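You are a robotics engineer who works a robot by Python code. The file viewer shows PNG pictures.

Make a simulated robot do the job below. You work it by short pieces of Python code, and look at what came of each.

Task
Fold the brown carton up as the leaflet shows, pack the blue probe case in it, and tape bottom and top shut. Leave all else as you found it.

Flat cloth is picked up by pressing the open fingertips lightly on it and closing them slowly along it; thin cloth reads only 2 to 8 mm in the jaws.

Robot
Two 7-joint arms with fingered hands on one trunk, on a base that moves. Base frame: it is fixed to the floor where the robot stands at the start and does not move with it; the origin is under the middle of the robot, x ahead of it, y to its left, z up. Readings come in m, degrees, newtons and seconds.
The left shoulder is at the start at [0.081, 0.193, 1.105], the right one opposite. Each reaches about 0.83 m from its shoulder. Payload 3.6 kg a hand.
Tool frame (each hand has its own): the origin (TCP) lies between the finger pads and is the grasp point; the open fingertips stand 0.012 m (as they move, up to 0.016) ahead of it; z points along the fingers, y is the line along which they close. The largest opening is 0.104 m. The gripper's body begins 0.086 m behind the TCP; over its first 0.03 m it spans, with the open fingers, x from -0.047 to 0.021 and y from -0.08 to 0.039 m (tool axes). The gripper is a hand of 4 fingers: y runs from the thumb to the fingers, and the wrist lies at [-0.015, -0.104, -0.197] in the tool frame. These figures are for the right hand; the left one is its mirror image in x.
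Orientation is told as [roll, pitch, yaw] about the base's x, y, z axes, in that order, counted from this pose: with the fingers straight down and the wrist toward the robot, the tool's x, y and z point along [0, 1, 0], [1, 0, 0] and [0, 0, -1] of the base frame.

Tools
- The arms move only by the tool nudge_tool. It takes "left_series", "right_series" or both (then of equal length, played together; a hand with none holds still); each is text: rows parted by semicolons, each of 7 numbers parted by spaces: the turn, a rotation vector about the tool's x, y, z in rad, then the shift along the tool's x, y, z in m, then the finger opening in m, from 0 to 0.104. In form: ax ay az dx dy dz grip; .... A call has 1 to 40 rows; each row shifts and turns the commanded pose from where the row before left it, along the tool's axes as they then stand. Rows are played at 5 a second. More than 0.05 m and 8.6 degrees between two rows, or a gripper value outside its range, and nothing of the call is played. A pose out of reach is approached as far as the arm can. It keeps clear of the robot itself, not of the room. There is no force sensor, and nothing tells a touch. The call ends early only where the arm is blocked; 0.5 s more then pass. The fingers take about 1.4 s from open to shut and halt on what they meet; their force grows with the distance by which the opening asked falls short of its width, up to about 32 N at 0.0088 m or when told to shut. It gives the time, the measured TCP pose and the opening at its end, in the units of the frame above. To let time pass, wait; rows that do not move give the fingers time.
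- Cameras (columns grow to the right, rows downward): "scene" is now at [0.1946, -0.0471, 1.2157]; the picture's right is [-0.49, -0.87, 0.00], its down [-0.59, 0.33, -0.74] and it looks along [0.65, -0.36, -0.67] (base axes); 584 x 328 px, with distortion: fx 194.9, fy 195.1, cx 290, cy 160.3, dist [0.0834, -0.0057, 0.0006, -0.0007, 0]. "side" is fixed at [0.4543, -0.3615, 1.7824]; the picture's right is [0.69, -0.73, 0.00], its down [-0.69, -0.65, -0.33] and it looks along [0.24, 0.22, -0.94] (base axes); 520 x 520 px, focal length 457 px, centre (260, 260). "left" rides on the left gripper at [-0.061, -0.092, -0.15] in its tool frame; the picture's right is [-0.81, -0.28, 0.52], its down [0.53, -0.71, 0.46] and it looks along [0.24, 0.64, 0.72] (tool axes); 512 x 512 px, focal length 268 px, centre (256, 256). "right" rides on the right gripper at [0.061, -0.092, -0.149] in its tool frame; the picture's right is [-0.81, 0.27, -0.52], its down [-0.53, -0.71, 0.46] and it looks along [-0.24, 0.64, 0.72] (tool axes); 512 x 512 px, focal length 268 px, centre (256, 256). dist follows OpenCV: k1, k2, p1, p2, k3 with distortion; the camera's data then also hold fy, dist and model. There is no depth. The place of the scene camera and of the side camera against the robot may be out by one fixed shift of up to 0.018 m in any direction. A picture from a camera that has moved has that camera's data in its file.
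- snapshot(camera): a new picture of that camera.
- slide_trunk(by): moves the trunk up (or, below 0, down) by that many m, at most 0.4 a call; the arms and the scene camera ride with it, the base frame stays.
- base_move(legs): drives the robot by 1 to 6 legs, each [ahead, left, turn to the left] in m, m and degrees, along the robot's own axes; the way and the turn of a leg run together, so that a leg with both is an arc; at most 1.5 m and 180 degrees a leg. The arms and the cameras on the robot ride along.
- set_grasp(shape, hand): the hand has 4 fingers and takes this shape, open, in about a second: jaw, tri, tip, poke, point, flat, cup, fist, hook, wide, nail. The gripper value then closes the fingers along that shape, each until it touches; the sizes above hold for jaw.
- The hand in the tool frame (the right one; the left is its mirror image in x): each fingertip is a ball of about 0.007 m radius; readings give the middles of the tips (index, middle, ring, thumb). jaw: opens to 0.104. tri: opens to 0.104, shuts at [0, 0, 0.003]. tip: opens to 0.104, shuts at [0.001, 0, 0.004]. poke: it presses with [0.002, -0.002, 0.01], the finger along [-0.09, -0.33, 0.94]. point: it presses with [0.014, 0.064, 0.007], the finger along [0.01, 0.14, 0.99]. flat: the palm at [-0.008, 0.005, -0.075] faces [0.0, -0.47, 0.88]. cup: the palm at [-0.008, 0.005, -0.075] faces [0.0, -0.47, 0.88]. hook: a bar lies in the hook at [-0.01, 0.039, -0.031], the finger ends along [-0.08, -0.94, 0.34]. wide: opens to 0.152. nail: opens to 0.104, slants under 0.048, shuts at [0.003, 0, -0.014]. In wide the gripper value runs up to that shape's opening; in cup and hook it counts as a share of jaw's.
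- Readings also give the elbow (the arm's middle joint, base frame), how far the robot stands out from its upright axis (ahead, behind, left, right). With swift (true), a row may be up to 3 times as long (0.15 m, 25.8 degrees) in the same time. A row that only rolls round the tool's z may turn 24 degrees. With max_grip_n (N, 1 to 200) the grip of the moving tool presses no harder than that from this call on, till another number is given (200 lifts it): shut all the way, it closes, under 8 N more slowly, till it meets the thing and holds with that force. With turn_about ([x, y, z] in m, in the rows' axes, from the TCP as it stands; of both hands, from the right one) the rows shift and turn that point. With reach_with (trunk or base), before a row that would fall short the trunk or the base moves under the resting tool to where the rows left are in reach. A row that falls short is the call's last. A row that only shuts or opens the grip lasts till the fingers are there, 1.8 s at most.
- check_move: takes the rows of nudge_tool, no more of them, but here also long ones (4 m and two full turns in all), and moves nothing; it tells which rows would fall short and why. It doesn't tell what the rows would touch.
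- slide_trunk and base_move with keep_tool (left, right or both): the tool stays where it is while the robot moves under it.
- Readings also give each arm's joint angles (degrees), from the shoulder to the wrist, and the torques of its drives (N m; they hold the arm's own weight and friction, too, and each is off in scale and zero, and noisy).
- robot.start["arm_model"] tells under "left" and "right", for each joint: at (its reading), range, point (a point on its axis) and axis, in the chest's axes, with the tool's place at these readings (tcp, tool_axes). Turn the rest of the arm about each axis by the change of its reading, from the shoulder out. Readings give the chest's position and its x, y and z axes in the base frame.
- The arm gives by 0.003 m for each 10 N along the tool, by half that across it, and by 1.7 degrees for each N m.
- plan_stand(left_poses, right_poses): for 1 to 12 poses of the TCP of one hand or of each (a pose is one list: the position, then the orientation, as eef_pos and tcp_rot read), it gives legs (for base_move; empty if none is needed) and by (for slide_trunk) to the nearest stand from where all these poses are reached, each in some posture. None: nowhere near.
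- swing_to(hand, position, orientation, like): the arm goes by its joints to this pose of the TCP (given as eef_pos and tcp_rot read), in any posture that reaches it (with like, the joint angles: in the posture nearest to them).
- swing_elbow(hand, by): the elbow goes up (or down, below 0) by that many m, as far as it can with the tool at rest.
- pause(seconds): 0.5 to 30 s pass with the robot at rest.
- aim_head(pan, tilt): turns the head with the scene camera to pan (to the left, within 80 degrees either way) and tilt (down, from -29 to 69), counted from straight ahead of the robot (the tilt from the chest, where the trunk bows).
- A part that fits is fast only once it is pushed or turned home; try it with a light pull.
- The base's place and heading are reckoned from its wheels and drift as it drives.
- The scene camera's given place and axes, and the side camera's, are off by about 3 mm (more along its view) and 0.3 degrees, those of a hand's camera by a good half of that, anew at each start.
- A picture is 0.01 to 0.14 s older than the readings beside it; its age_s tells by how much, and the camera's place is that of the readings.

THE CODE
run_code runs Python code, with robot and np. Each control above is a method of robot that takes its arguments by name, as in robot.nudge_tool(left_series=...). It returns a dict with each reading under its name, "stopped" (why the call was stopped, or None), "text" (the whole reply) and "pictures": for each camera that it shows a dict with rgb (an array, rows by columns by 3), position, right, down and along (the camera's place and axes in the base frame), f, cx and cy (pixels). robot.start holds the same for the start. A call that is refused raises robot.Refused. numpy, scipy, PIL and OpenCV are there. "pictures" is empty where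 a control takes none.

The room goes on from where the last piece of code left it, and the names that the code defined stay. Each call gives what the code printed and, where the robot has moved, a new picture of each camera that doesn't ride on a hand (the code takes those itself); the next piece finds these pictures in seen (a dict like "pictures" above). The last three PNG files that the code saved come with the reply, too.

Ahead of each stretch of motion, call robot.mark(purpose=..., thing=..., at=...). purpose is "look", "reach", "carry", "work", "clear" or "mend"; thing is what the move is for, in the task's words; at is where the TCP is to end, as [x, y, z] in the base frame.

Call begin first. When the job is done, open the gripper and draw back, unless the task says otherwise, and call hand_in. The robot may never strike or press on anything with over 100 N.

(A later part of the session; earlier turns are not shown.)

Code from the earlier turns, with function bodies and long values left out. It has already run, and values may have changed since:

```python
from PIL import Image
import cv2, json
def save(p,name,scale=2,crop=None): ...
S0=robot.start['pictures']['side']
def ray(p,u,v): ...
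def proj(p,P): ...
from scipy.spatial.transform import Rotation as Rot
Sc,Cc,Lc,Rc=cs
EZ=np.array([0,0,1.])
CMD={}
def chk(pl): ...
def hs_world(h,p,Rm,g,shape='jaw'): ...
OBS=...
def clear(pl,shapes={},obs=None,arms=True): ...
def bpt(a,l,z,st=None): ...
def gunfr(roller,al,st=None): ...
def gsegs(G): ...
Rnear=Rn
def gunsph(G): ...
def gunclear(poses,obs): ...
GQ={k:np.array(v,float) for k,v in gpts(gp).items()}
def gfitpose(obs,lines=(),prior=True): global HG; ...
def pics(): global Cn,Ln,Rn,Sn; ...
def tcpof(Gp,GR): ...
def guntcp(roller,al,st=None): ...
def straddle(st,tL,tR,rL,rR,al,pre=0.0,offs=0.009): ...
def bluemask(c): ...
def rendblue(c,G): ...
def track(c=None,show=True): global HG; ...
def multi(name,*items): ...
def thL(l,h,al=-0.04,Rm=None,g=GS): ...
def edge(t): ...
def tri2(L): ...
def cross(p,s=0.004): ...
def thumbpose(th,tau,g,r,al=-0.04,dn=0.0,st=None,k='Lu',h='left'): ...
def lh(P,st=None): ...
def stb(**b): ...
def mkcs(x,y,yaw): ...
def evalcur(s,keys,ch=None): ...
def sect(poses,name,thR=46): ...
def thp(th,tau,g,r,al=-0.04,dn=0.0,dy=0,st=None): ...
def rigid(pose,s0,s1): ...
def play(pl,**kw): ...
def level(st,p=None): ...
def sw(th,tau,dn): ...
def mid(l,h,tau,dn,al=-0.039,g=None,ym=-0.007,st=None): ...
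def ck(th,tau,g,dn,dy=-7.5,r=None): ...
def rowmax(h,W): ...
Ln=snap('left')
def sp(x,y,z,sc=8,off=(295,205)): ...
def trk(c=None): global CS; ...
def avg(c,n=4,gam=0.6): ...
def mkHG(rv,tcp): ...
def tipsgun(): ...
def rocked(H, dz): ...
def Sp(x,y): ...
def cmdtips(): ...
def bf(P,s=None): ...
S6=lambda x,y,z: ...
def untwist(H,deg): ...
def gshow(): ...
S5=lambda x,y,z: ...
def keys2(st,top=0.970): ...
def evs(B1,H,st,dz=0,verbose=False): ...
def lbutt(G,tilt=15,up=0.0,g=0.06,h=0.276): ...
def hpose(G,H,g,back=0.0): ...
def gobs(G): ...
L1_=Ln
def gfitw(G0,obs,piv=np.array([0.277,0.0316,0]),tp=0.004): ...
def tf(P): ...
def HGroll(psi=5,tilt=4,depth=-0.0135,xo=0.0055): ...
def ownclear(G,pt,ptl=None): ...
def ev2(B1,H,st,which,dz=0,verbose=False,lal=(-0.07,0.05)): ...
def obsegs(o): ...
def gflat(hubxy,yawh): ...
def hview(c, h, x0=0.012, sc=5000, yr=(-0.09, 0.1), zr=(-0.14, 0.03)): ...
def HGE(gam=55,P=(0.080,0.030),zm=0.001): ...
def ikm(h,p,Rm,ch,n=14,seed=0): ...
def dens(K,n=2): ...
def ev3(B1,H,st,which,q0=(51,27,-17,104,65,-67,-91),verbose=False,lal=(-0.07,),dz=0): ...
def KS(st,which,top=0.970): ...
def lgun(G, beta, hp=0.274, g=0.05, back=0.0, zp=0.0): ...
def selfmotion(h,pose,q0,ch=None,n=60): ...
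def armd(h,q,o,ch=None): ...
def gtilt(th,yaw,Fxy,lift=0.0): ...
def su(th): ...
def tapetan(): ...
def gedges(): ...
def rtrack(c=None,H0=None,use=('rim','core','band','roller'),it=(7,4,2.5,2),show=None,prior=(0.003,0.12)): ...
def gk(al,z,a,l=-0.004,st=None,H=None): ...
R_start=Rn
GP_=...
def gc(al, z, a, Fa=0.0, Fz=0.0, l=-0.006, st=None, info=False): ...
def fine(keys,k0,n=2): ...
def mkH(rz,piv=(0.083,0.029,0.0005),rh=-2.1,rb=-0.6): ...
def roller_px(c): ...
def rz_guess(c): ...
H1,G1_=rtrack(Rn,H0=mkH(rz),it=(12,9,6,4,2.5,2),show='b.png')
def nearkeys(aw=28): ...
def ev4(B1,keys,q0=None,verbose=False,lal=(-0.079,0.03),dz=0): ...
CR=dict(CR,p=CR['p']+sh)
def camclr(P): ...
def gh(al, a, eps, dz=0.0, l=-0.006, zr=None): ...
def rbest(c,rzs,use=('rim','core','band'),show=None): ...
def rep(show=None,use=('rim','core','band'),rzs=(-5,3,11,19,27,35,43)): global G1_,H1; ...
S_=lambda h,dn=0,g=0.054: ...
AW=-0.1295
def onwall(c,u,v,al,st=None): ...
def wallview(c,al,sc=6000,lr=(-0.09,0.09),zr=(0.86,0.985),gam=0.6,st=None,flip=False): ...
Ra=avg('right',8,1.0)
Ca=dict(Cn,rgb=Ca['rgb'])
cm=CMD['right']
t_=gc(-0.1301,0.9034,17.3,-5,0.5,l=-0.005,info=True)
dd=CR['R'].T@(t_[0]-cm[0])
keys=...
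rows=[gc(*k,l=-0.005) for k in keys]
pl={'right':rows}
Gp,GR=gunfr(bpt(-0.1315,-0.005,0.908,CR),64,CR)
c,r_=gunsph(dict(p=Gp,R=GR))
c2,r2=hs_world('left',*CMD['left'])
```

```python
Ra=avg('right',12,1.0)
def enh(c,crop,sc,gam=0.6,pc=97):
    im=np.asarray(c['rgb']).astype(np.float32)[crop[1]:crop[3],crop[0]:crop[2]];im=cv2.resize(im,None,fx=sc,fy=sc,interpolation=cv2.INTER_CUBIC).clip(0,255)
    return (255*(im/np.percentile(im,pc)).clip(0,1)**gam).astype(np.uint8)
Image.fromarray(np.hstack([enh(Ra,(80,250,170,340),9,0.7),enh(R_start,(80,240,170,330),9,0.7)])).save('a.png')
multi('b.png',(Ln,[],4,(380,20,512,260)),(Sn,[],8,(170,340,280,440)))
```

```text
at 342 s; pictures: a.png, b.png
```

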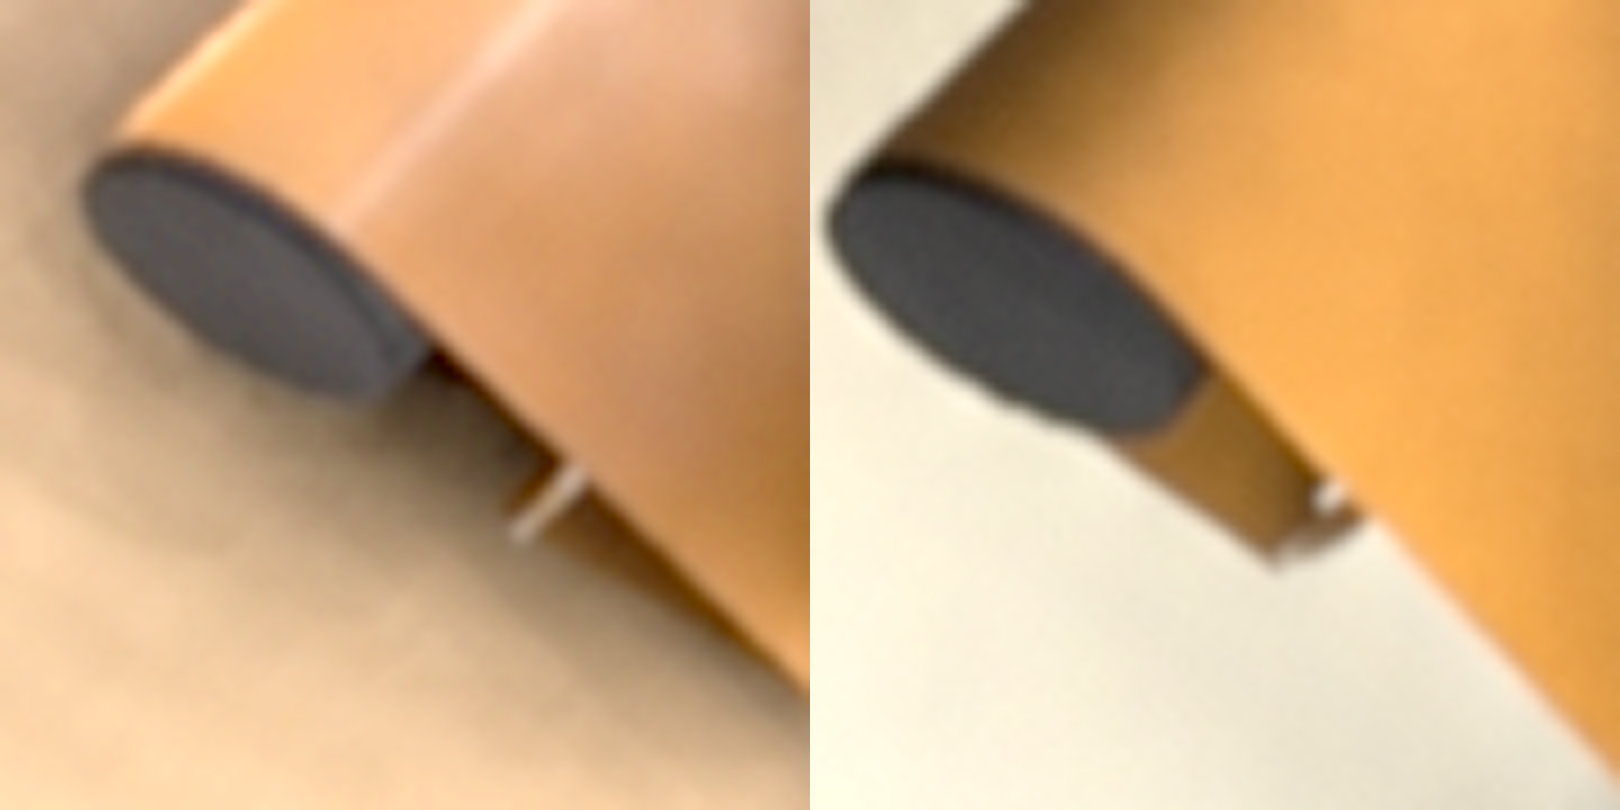

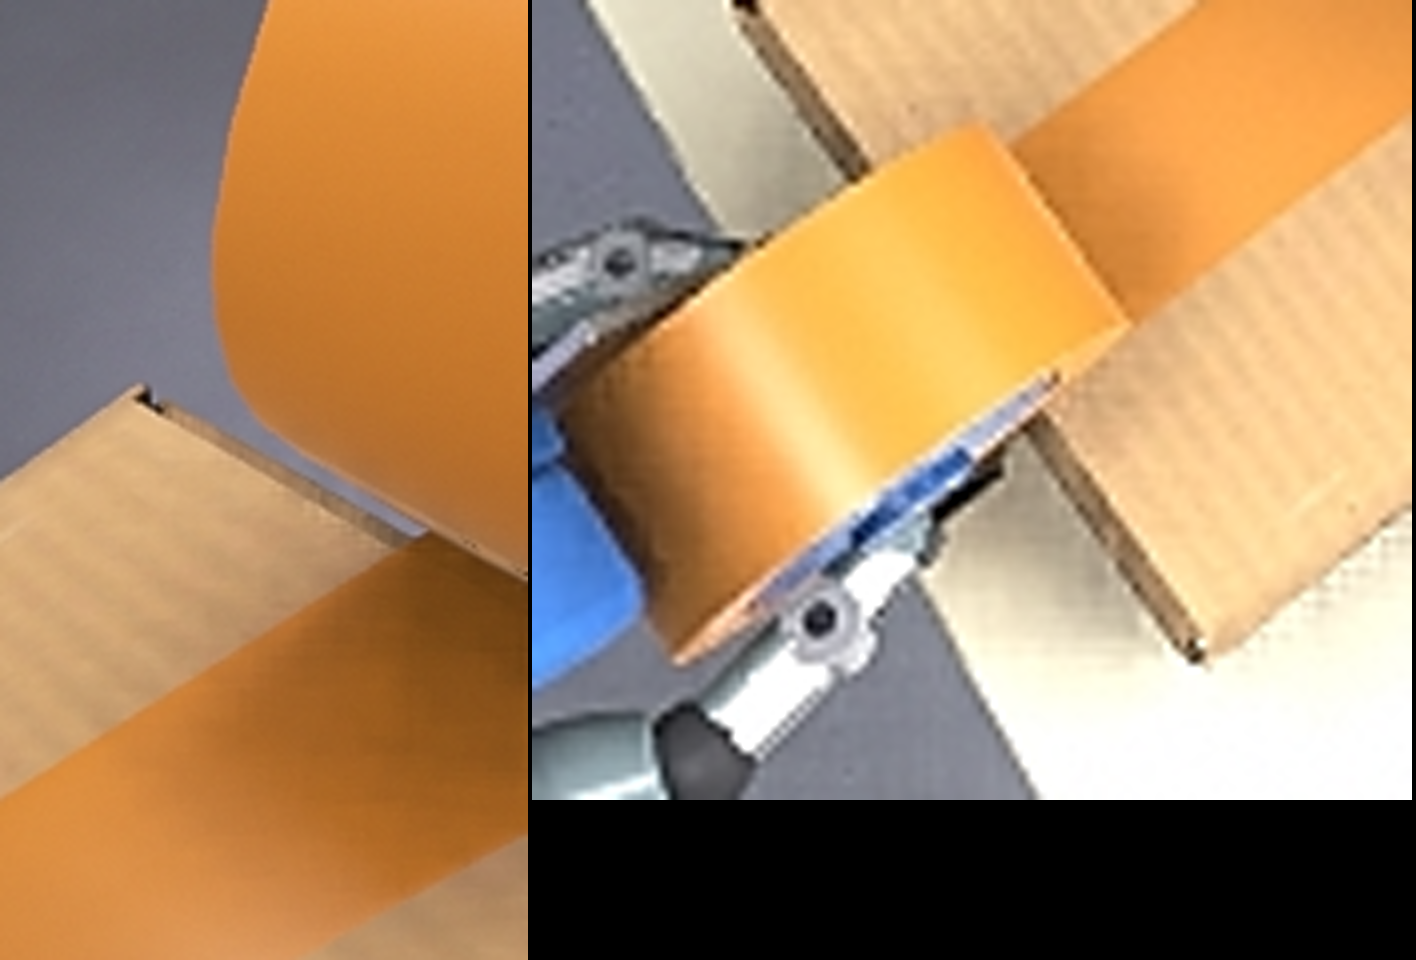

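```python
keys=[(-0.1335,0.912,57,0,0),(-0.1315,0.916,56,0,0),(-0.1295,0.917,56,0,0),(-0.1280,0.917,56.5,0,0)]
rows=[gc(*k,l=-0.005) for k in keys]
robot.mark(purpose='work',thing='tape',at=[float(v) for v in rows[-1][0]])
r=play({'right':rows});rep(show='b.png',rzs=(-12,-6,0,7))
print('blade',bf(G1_['p']+G1_['R']@[0.0121,0.0241,0]))
Ra=avg('right',8,1.0);Image.fromarray(enh(Ra,(80,240,200,360),8,0.7)).save('a.png')
```

```text
F left [ 1.   1.4 13.7] right [-9.7 -2.2  0.2] err mm L [ 1.6 -0.4  8.8] R [-0.4 -1.5 -2.1] gap 0.0395 t 343.2
trk n {'rim': 39, 'core': 28, 'band': 14} rot(h,b,z) vs HE [-2.9  3.9 -5. ] tcp in gun [0.0834 0.0279 0.0024]
    roller [-0.1332 -0.0053  0.9154] alpha 59.1 yaw 0.0 roll 1.4
blade [-0.1187 -0.0059  0.9381]
at 343 s; pictures: scene, side, b.png, a.png
```

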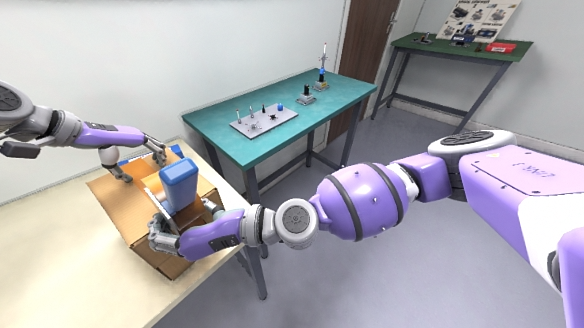

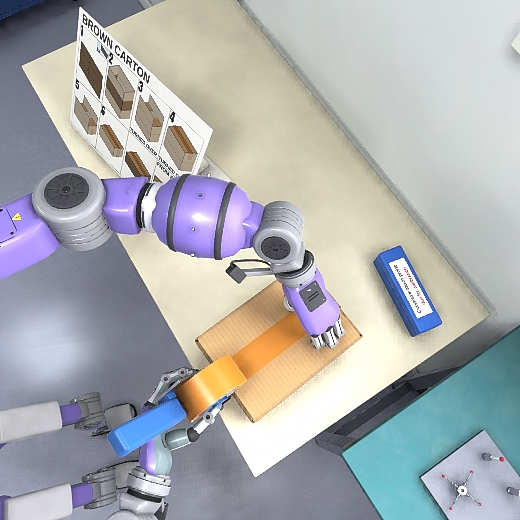

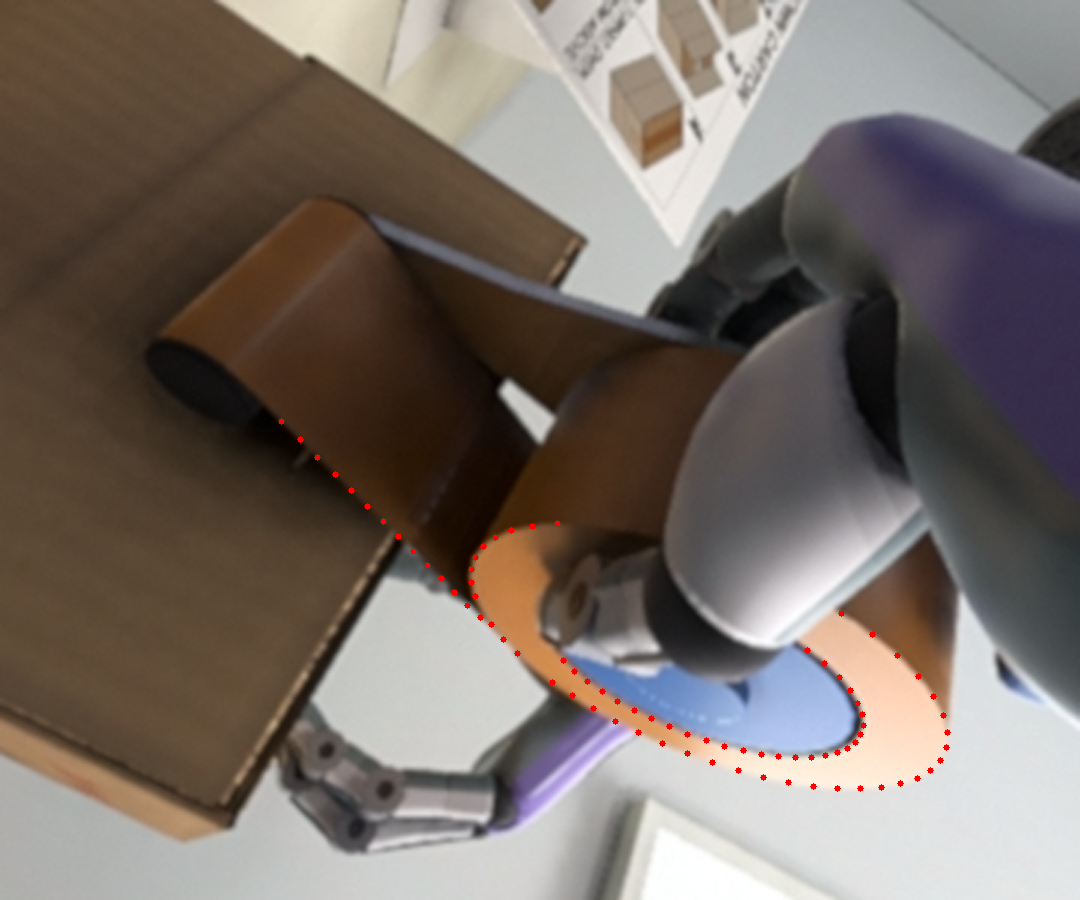

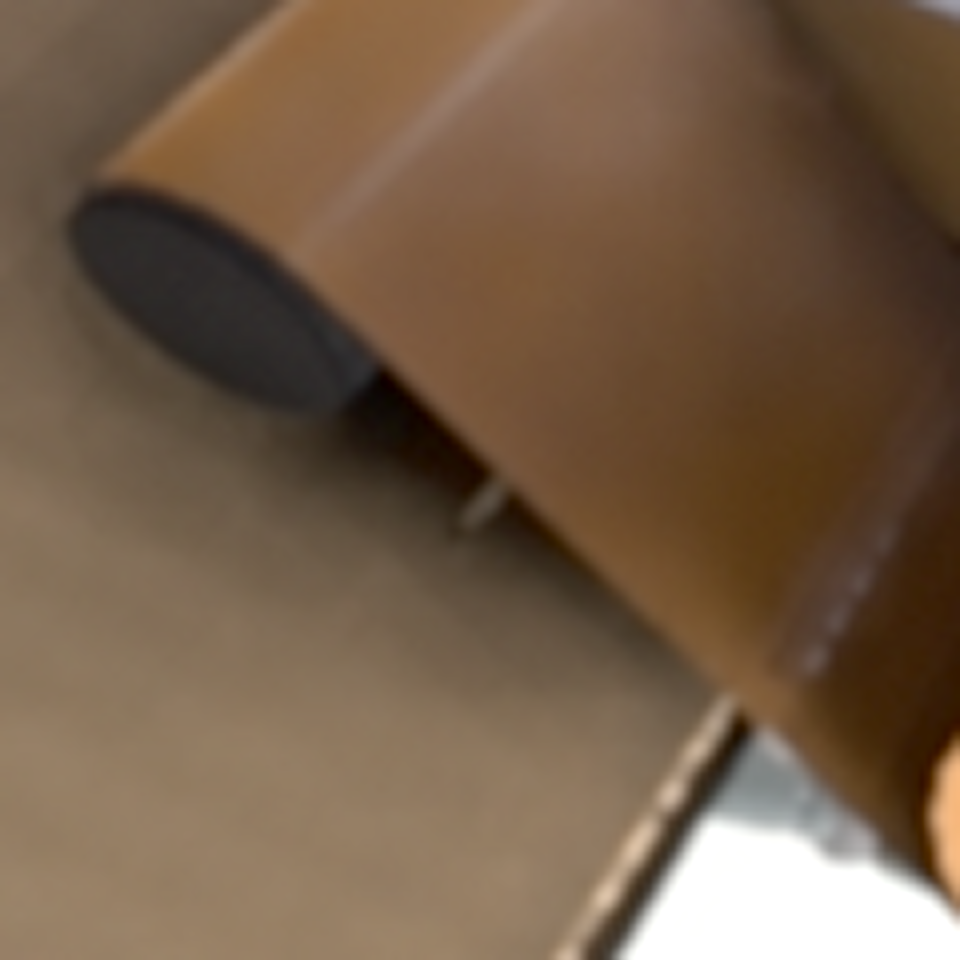

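```python
keys=[(-0.1315,0.915,54,0,0),(-0.1315,0.909,51.5,0,0),(-0.1315,0.902,49,0,0),(-0.1315,0.895,47,0,0),(-0.1315,0.887,45,0,0)]
rows=[gc(*k,l=-0.005) for k in keys]
robot.mark(purpose='work',thing='tape',at=[float(v) for v in rows[-1][0]])
r=play({'right':rows});rep(show=None,rzs=(-12,-6,0,7))
print('blade',bf(G1_['p']+G1_['R']@[0.0121,0.0241,0]))
Ra=avg('right',8,1.0);Image.fromarray(enh(Ra,(80,240,220,380),7,0.7)).save('a.png')
```

```text
F left [-0.2  2.  15.4] right [-5.5 -1.2 -1.6] err mm L [ 1.5 -0.4  9.3] R [ 0.8 -0.9 -1.7] gap 0.0395 t 344.6
trk n {'rim': 40, 'core': 28, 'band': 10} rot(h,b,z) vs HE [-3.1  3.6 -7.9] tcp in gun [0.0833 0.0282 0.002 ]
    roller [-0.1318 -0.0046  0.8869] alpha 45.0 yaw 0.1 roll 1.3
blade [-0.1234 -0.0051  0.9125]
at 345 s; pictures: scene, side, a.png
```

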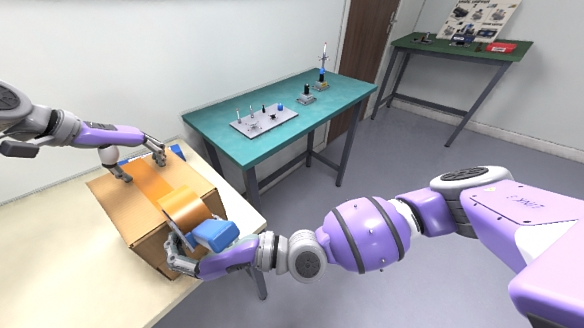

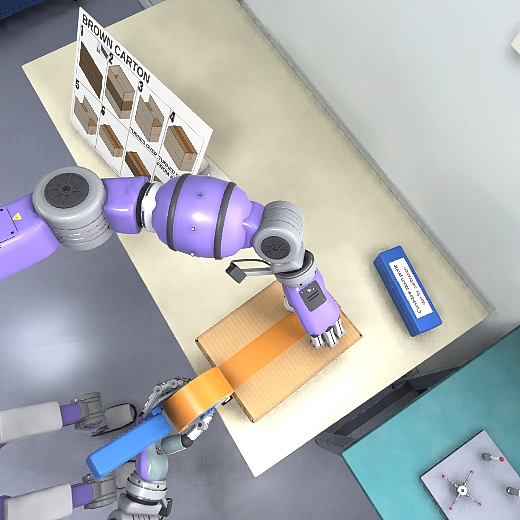

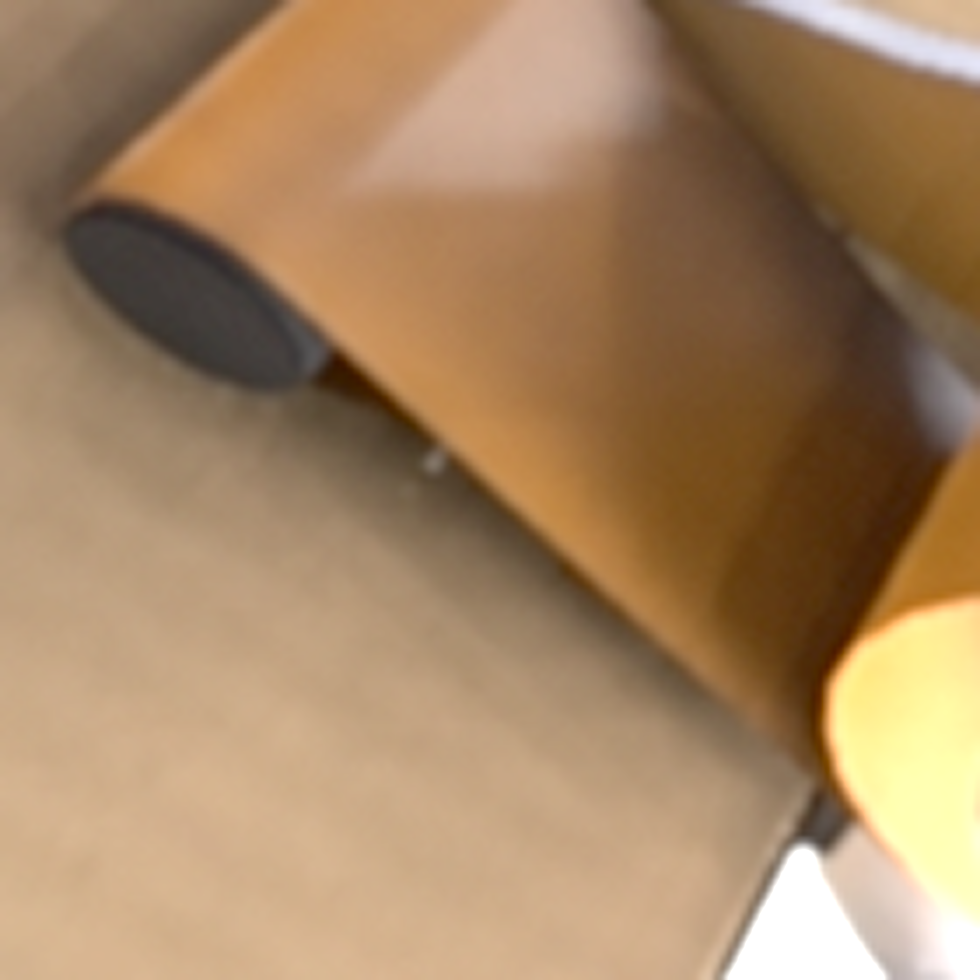

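```python
keys=[(-0.138,0.882,48,0,0),(-0.147,0.876,52,0,0),(-0.157,0.870,56,0,0)]
rows=[gc(*k,l=-0.005) for k in keys];clear({'right':rows},obs=OBS)
robot.mark(purpose='work',thing='tape',at=[float(v) for v in rows[-1][0]])
r=play({'right':rows});rep(show=None,rzs=(-12,-6,0,7))
print('blade',bf(G1_['p']+G1_['R']@[0.0121,0.0241,0]))
Ra=avg('right',8,1.0);Image.fromarray(enh(Ra,(60,220,240,400),5,0.7)).save('a.png')
save(Cn,'b.png',7,(130,190,260,310))
```

```text
F left [-0.6  1.3 13.1] right [-6.4 -2.4 -0.3] err mm L [ 1.1 -0.5  8.7] R [ 1.2 -1.1 -0.9] gap 0.0395 t 345.7
trk n {'rim': 41, 'core': 28, 'band': 12} rot(h,b,z) vs HE [-2.9  3.5 -7.3] tcp in gun [0.0847 0.0278 0.0029]
    roller [-0.1555 -0.0059  0.8696] alpha 55.8 yaw -0.1 roll 1.2
blade [-0.1424 -0.0064  0.8931]
at 346 s; pictures: scene, side, a.png, b.png
```

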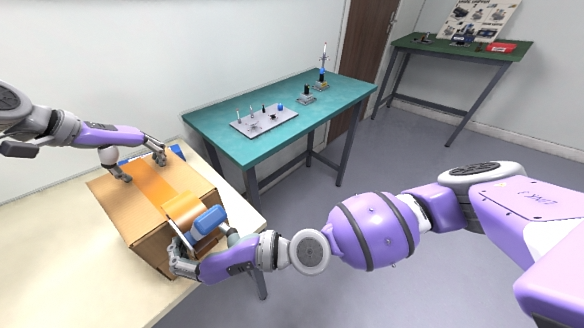

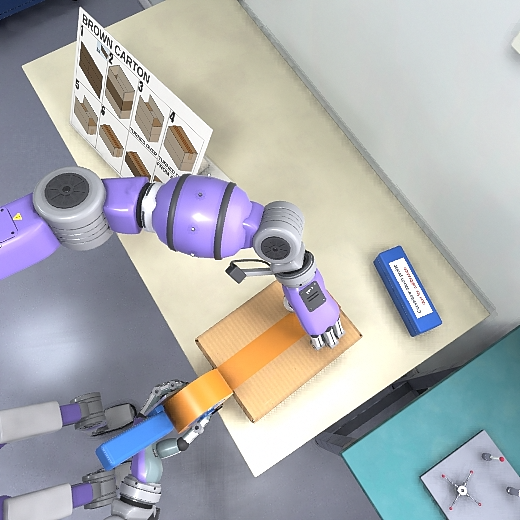

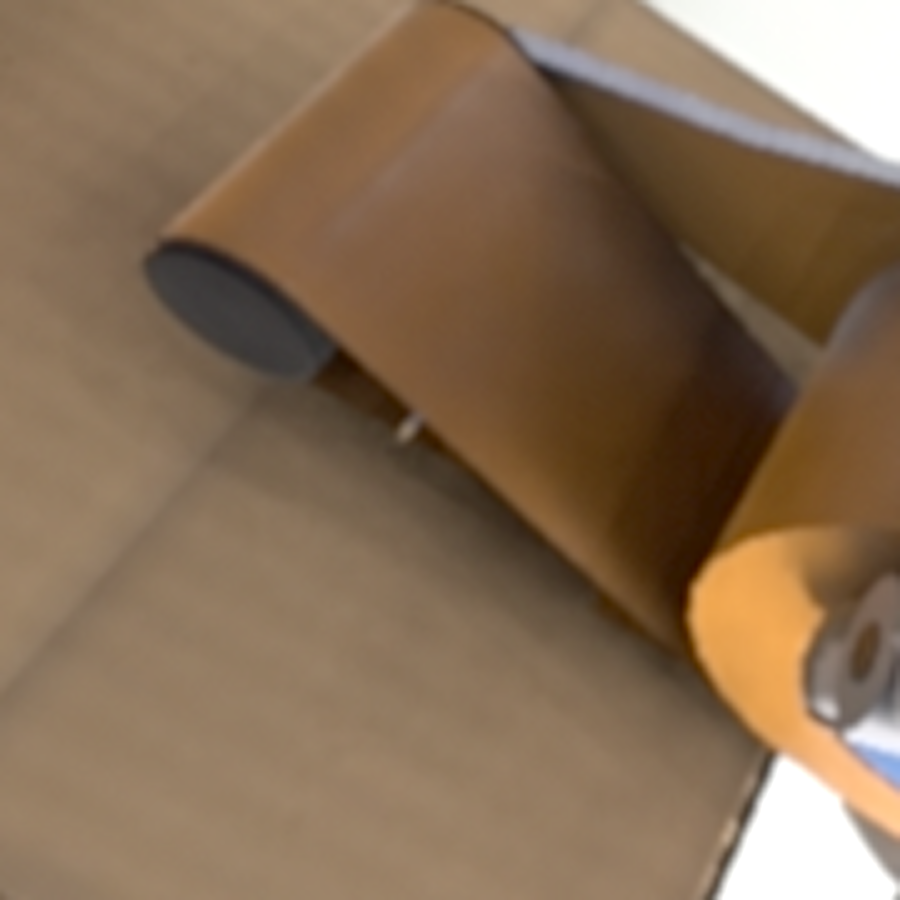

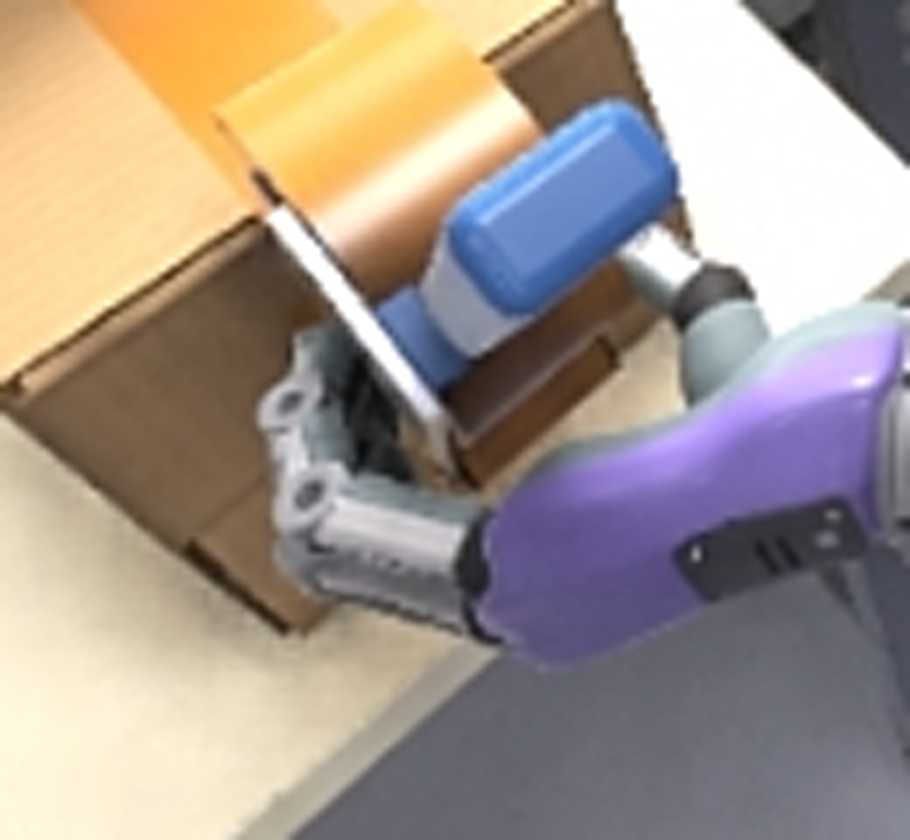

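```python
import os, glob, inspect
print(os.getcwd())
fs=sorted(glob.glob('*.png'),key=os.path.getmtime)
print(len(fs)); print(fs)
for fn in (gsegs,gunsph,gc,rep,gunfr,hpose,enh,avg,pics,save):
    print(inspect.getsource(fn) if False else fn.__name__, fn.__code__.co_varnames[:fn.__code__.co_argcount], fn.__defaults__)
print(GQ); print(GP_)
pics()
save(Rn,'r.png',2); save(Ln,'l.png',2); save(Cn,'c.png',2)
```

```text
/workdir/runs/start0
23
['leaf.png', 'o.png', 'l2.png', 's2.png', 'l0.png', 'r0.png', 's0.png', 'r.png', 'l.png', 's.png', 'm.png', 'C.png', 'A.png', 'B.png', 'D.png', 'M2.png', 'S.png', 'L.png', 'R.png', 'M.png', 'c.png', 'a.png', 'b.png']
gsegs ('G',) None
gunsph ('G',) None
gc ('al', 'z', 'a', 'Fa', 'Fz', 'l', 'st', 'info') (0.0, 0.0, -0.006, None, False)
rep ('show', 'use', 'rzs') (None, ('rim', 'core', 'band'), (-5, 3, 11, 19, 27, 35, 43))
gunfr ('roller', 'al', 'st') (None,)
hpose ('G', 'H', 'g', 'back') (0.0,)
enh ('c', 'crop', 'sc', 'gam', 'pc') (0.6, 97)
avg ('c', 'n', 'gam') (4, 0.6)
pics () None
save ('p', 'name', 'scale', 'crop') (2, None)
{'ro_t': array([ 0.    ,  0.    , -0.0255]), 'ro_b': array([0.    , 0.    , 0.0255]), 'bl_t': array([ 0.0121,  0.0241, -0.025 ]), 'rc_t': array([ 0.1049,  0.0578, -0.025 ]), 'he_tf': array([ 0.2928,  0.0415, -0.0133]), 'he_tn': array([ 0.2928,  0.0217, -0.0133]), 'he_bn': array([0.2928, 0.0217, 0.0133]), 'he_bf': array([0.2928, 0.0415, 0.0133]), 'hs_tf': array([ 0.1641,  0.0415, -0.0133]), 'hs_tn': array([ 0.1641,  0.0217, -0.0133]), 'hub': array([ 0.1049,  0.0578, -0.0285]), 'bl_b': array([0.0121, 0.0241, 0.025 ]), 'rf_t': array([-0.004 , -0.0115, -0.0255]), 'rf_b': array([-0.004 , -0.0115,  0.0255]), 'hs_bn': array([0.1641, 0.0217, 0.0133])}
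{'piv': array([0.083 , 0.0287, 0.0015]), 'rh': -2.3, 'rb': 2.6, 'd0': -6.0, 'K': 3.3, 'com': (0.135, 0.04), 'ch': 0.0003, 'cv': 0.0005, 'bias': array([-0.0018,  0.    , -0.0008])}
at 346 s; pictures: r.png, l.png, c.png
```

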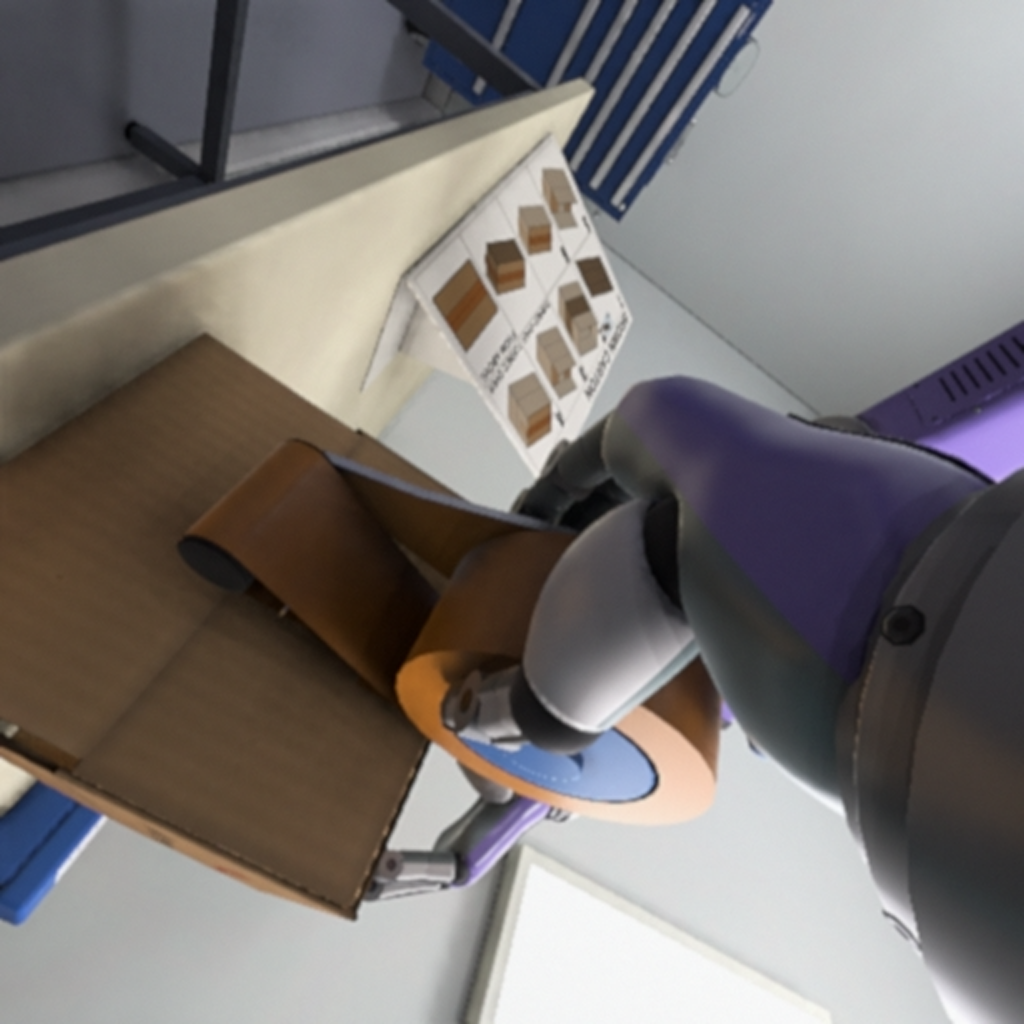

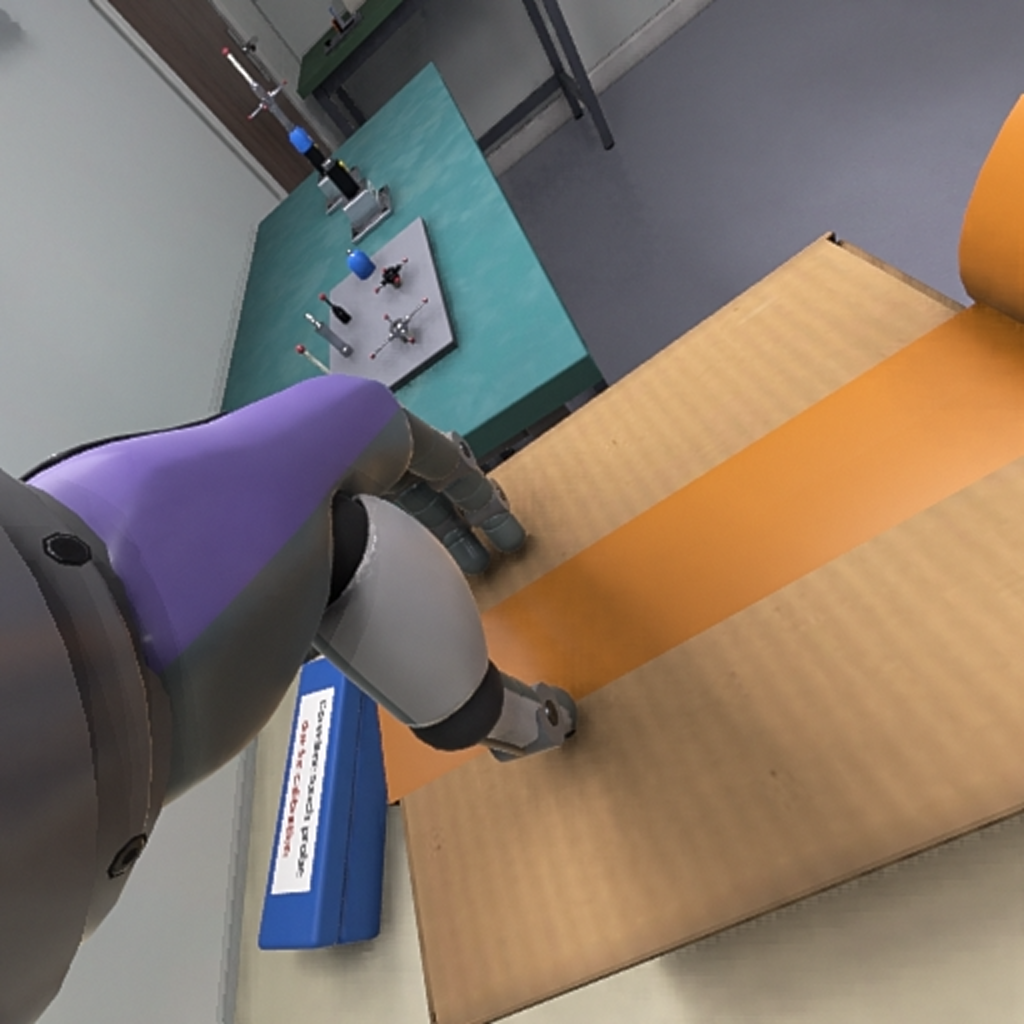

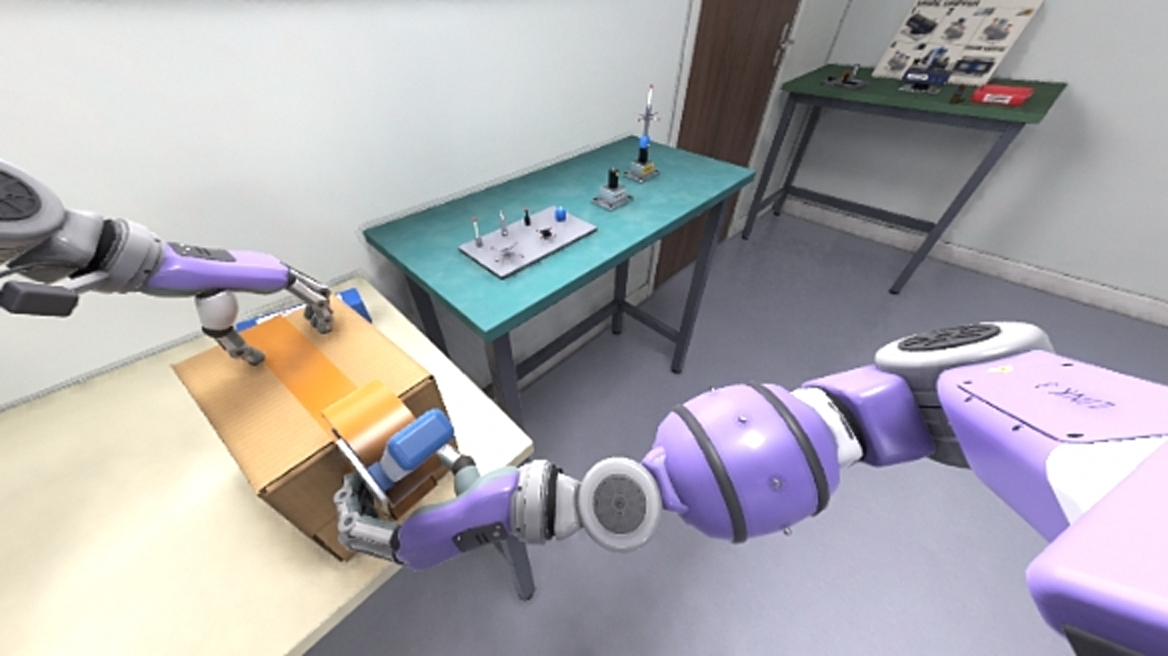

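```python
def tile(ims,ncol,name):
    h=max(i.shape[0] for i in ims); w=max(i.shape[1] for i in ims)
    nr=(len(ims)+ncol-1)//ncol
    out=np.zeros((h*nr,w*ncol,3),np.uint8)
    for k,i in enumerate(ims):
        r_,c_=divmod(k,ncol); out[r_*h:r_*h+i.shape[0],c_*w:c_*w+i.shape[1]]=i
    Image.fromarray(out).save(name)
nm=['R0','Rc','R3','R4','Rfold','Rfar','Rnear','R1_','R_start','L1_','Lfar','Lfold']
tile([np.asarray(globals()[k]['rgb']).astype(np.uint8) for k in nm],4,'a.png')
nm=['S0','Sc','S4','Sfold']
tile([np.asarray(globals()[k]['rgb']).astype(np.uint8) for k in nm],2,'b.png')
```

```text
at 346 s; pictures: b.png
```

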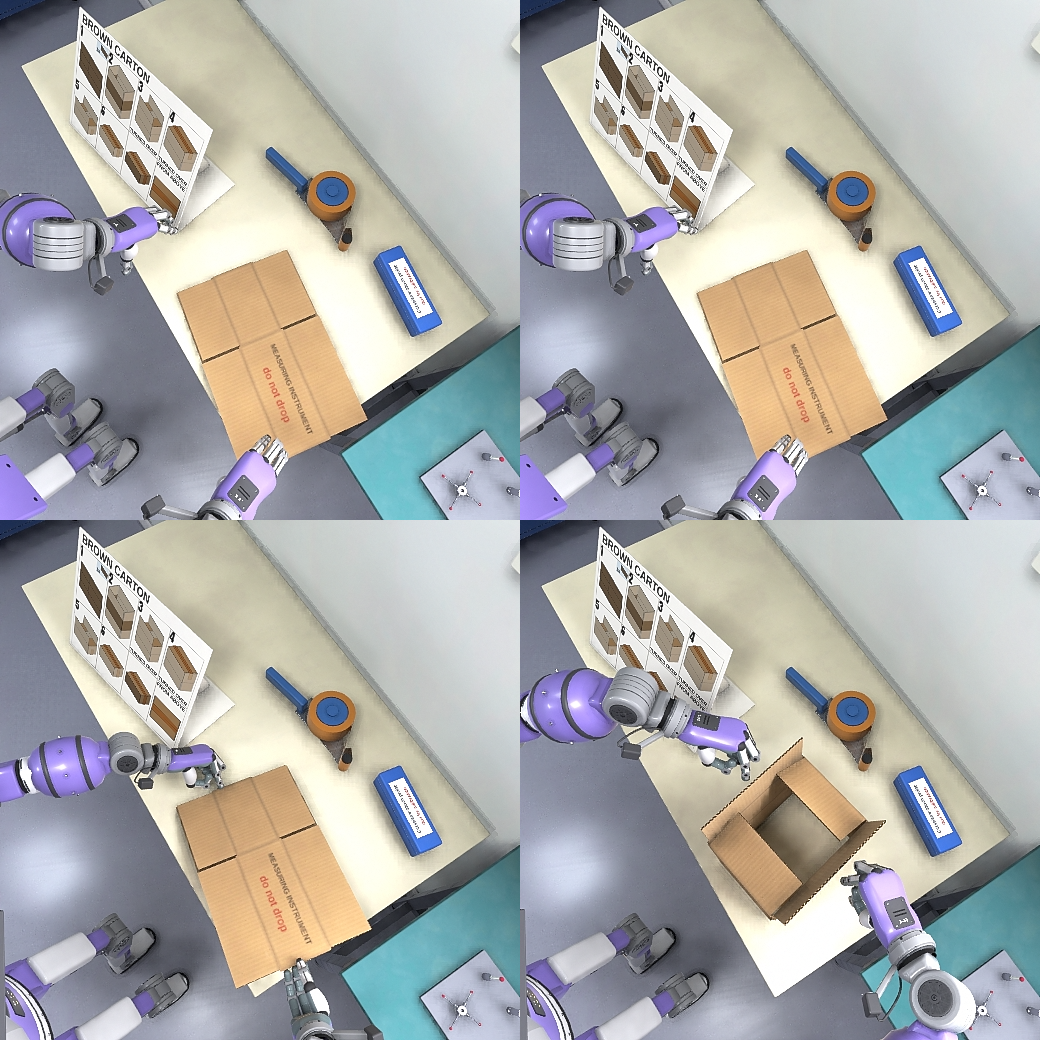

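View /workdir/runs/start0/a.png

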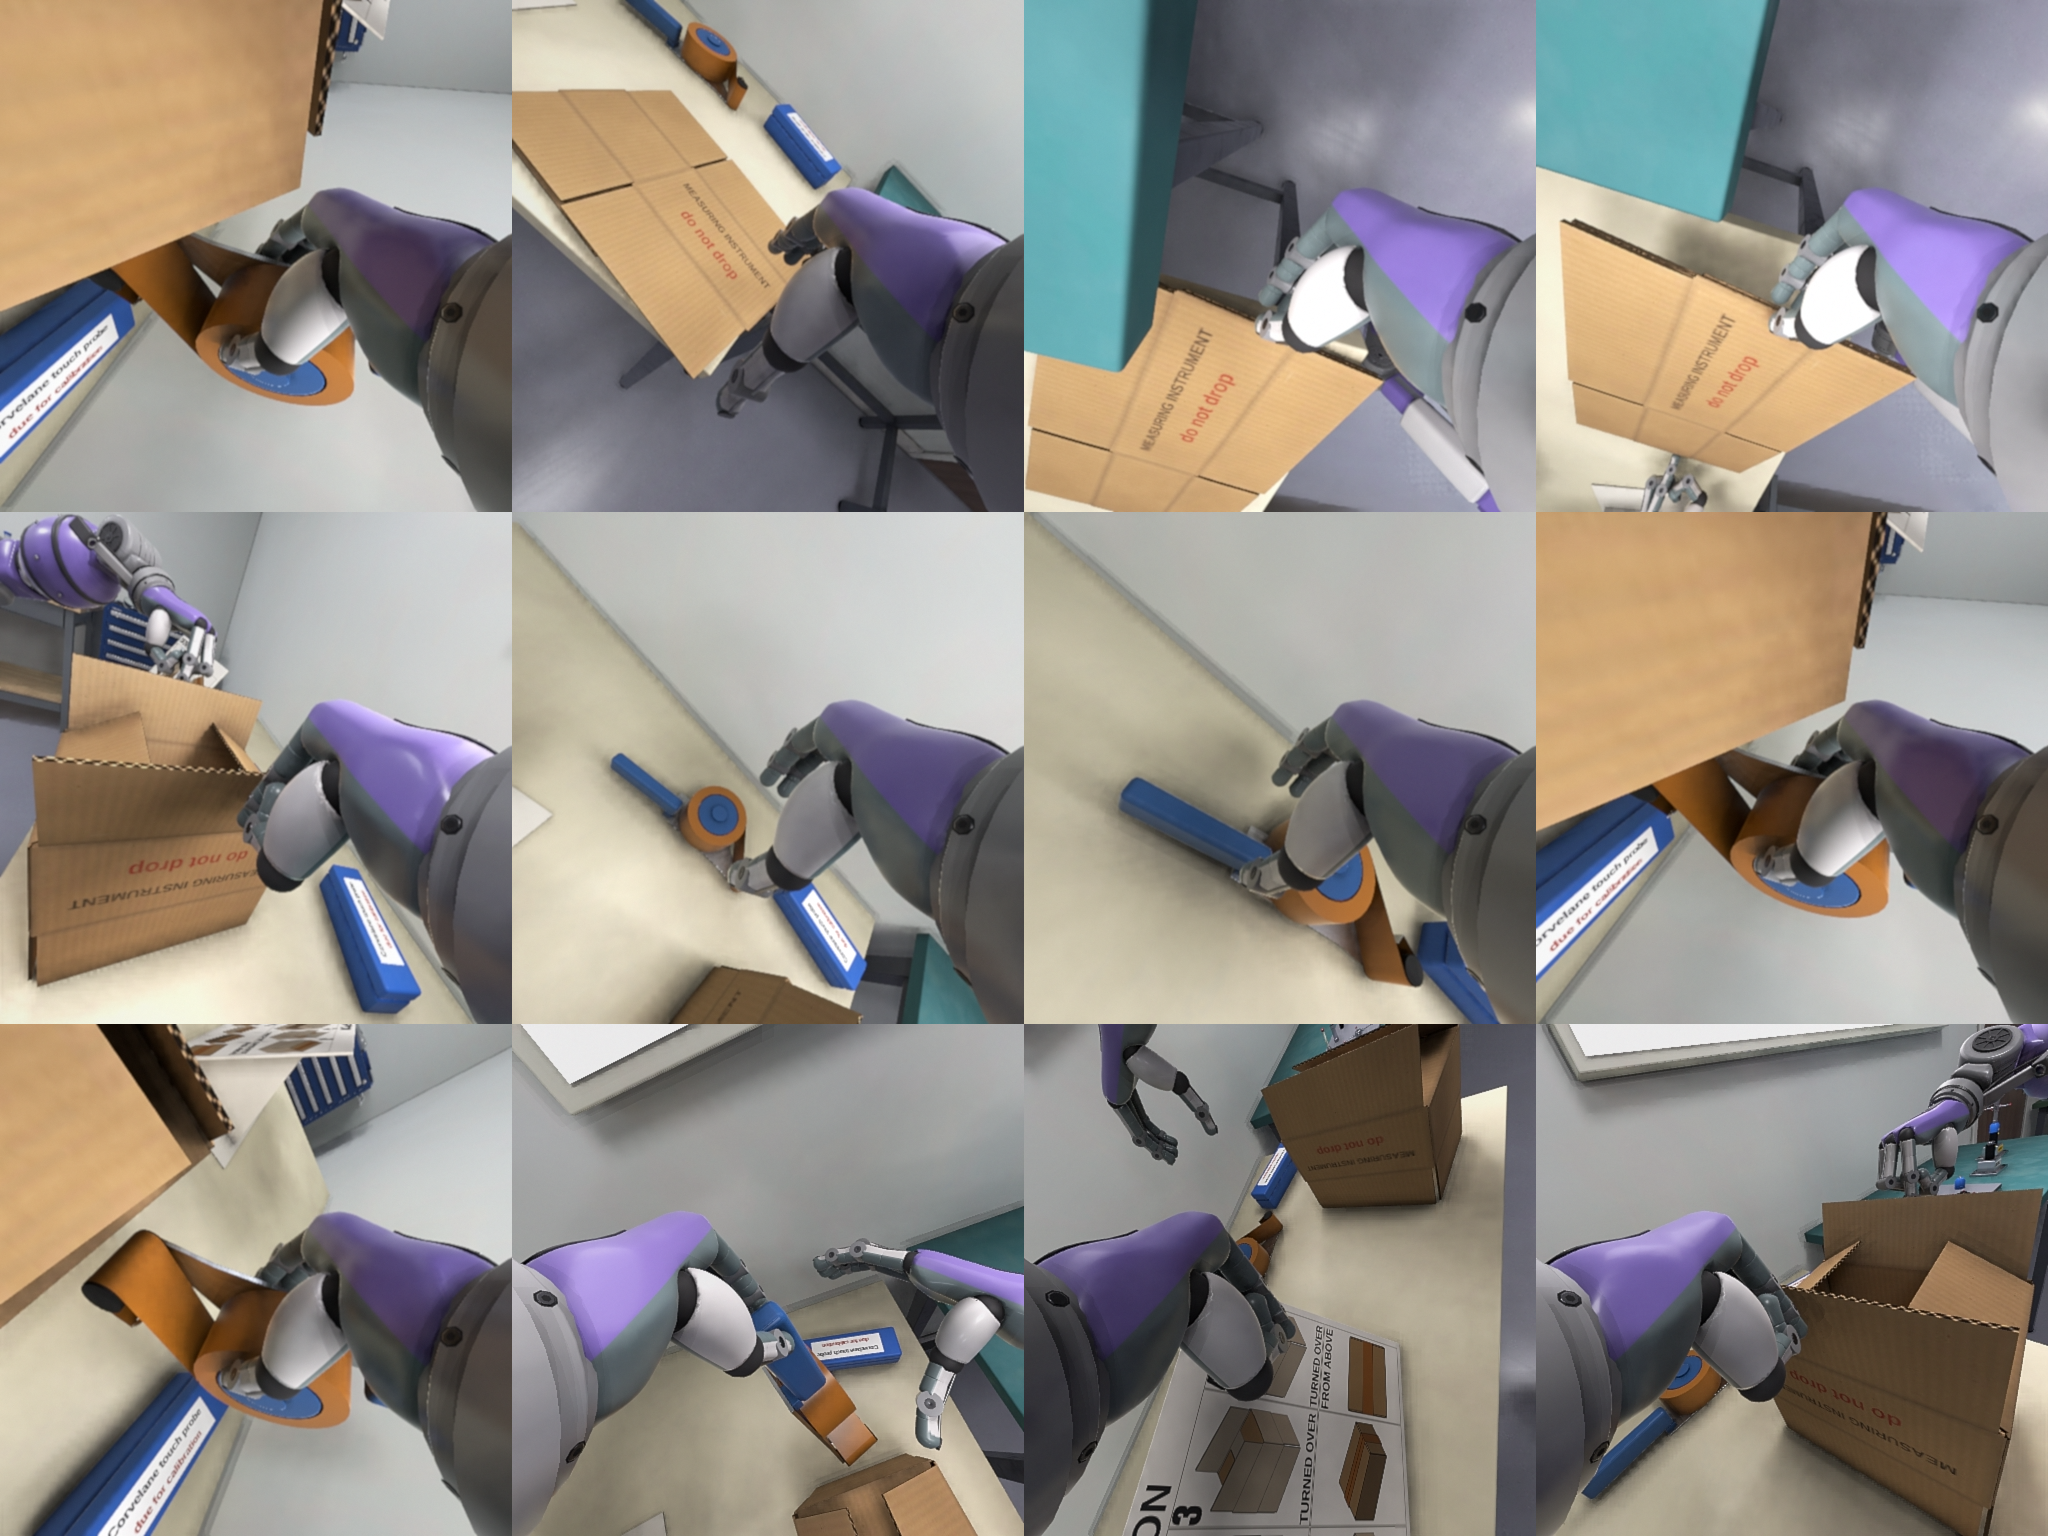

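```python
ims=[enh(Rnear,(280,330,440,490),5),enh(R_start,(70,190,230,350),5),enh(L1_,(270,340,400,470),800/130),enh(S0,(295,165,385,255),800/90,1.0),enh(Rc,(160,10,260,110),8),enh(avg('right',8,1.0),(80,210,240,370),5)]
tile(ims,3,'a.png')
```

```text
at 346 s; pictures: none, as the robot has not moved
```

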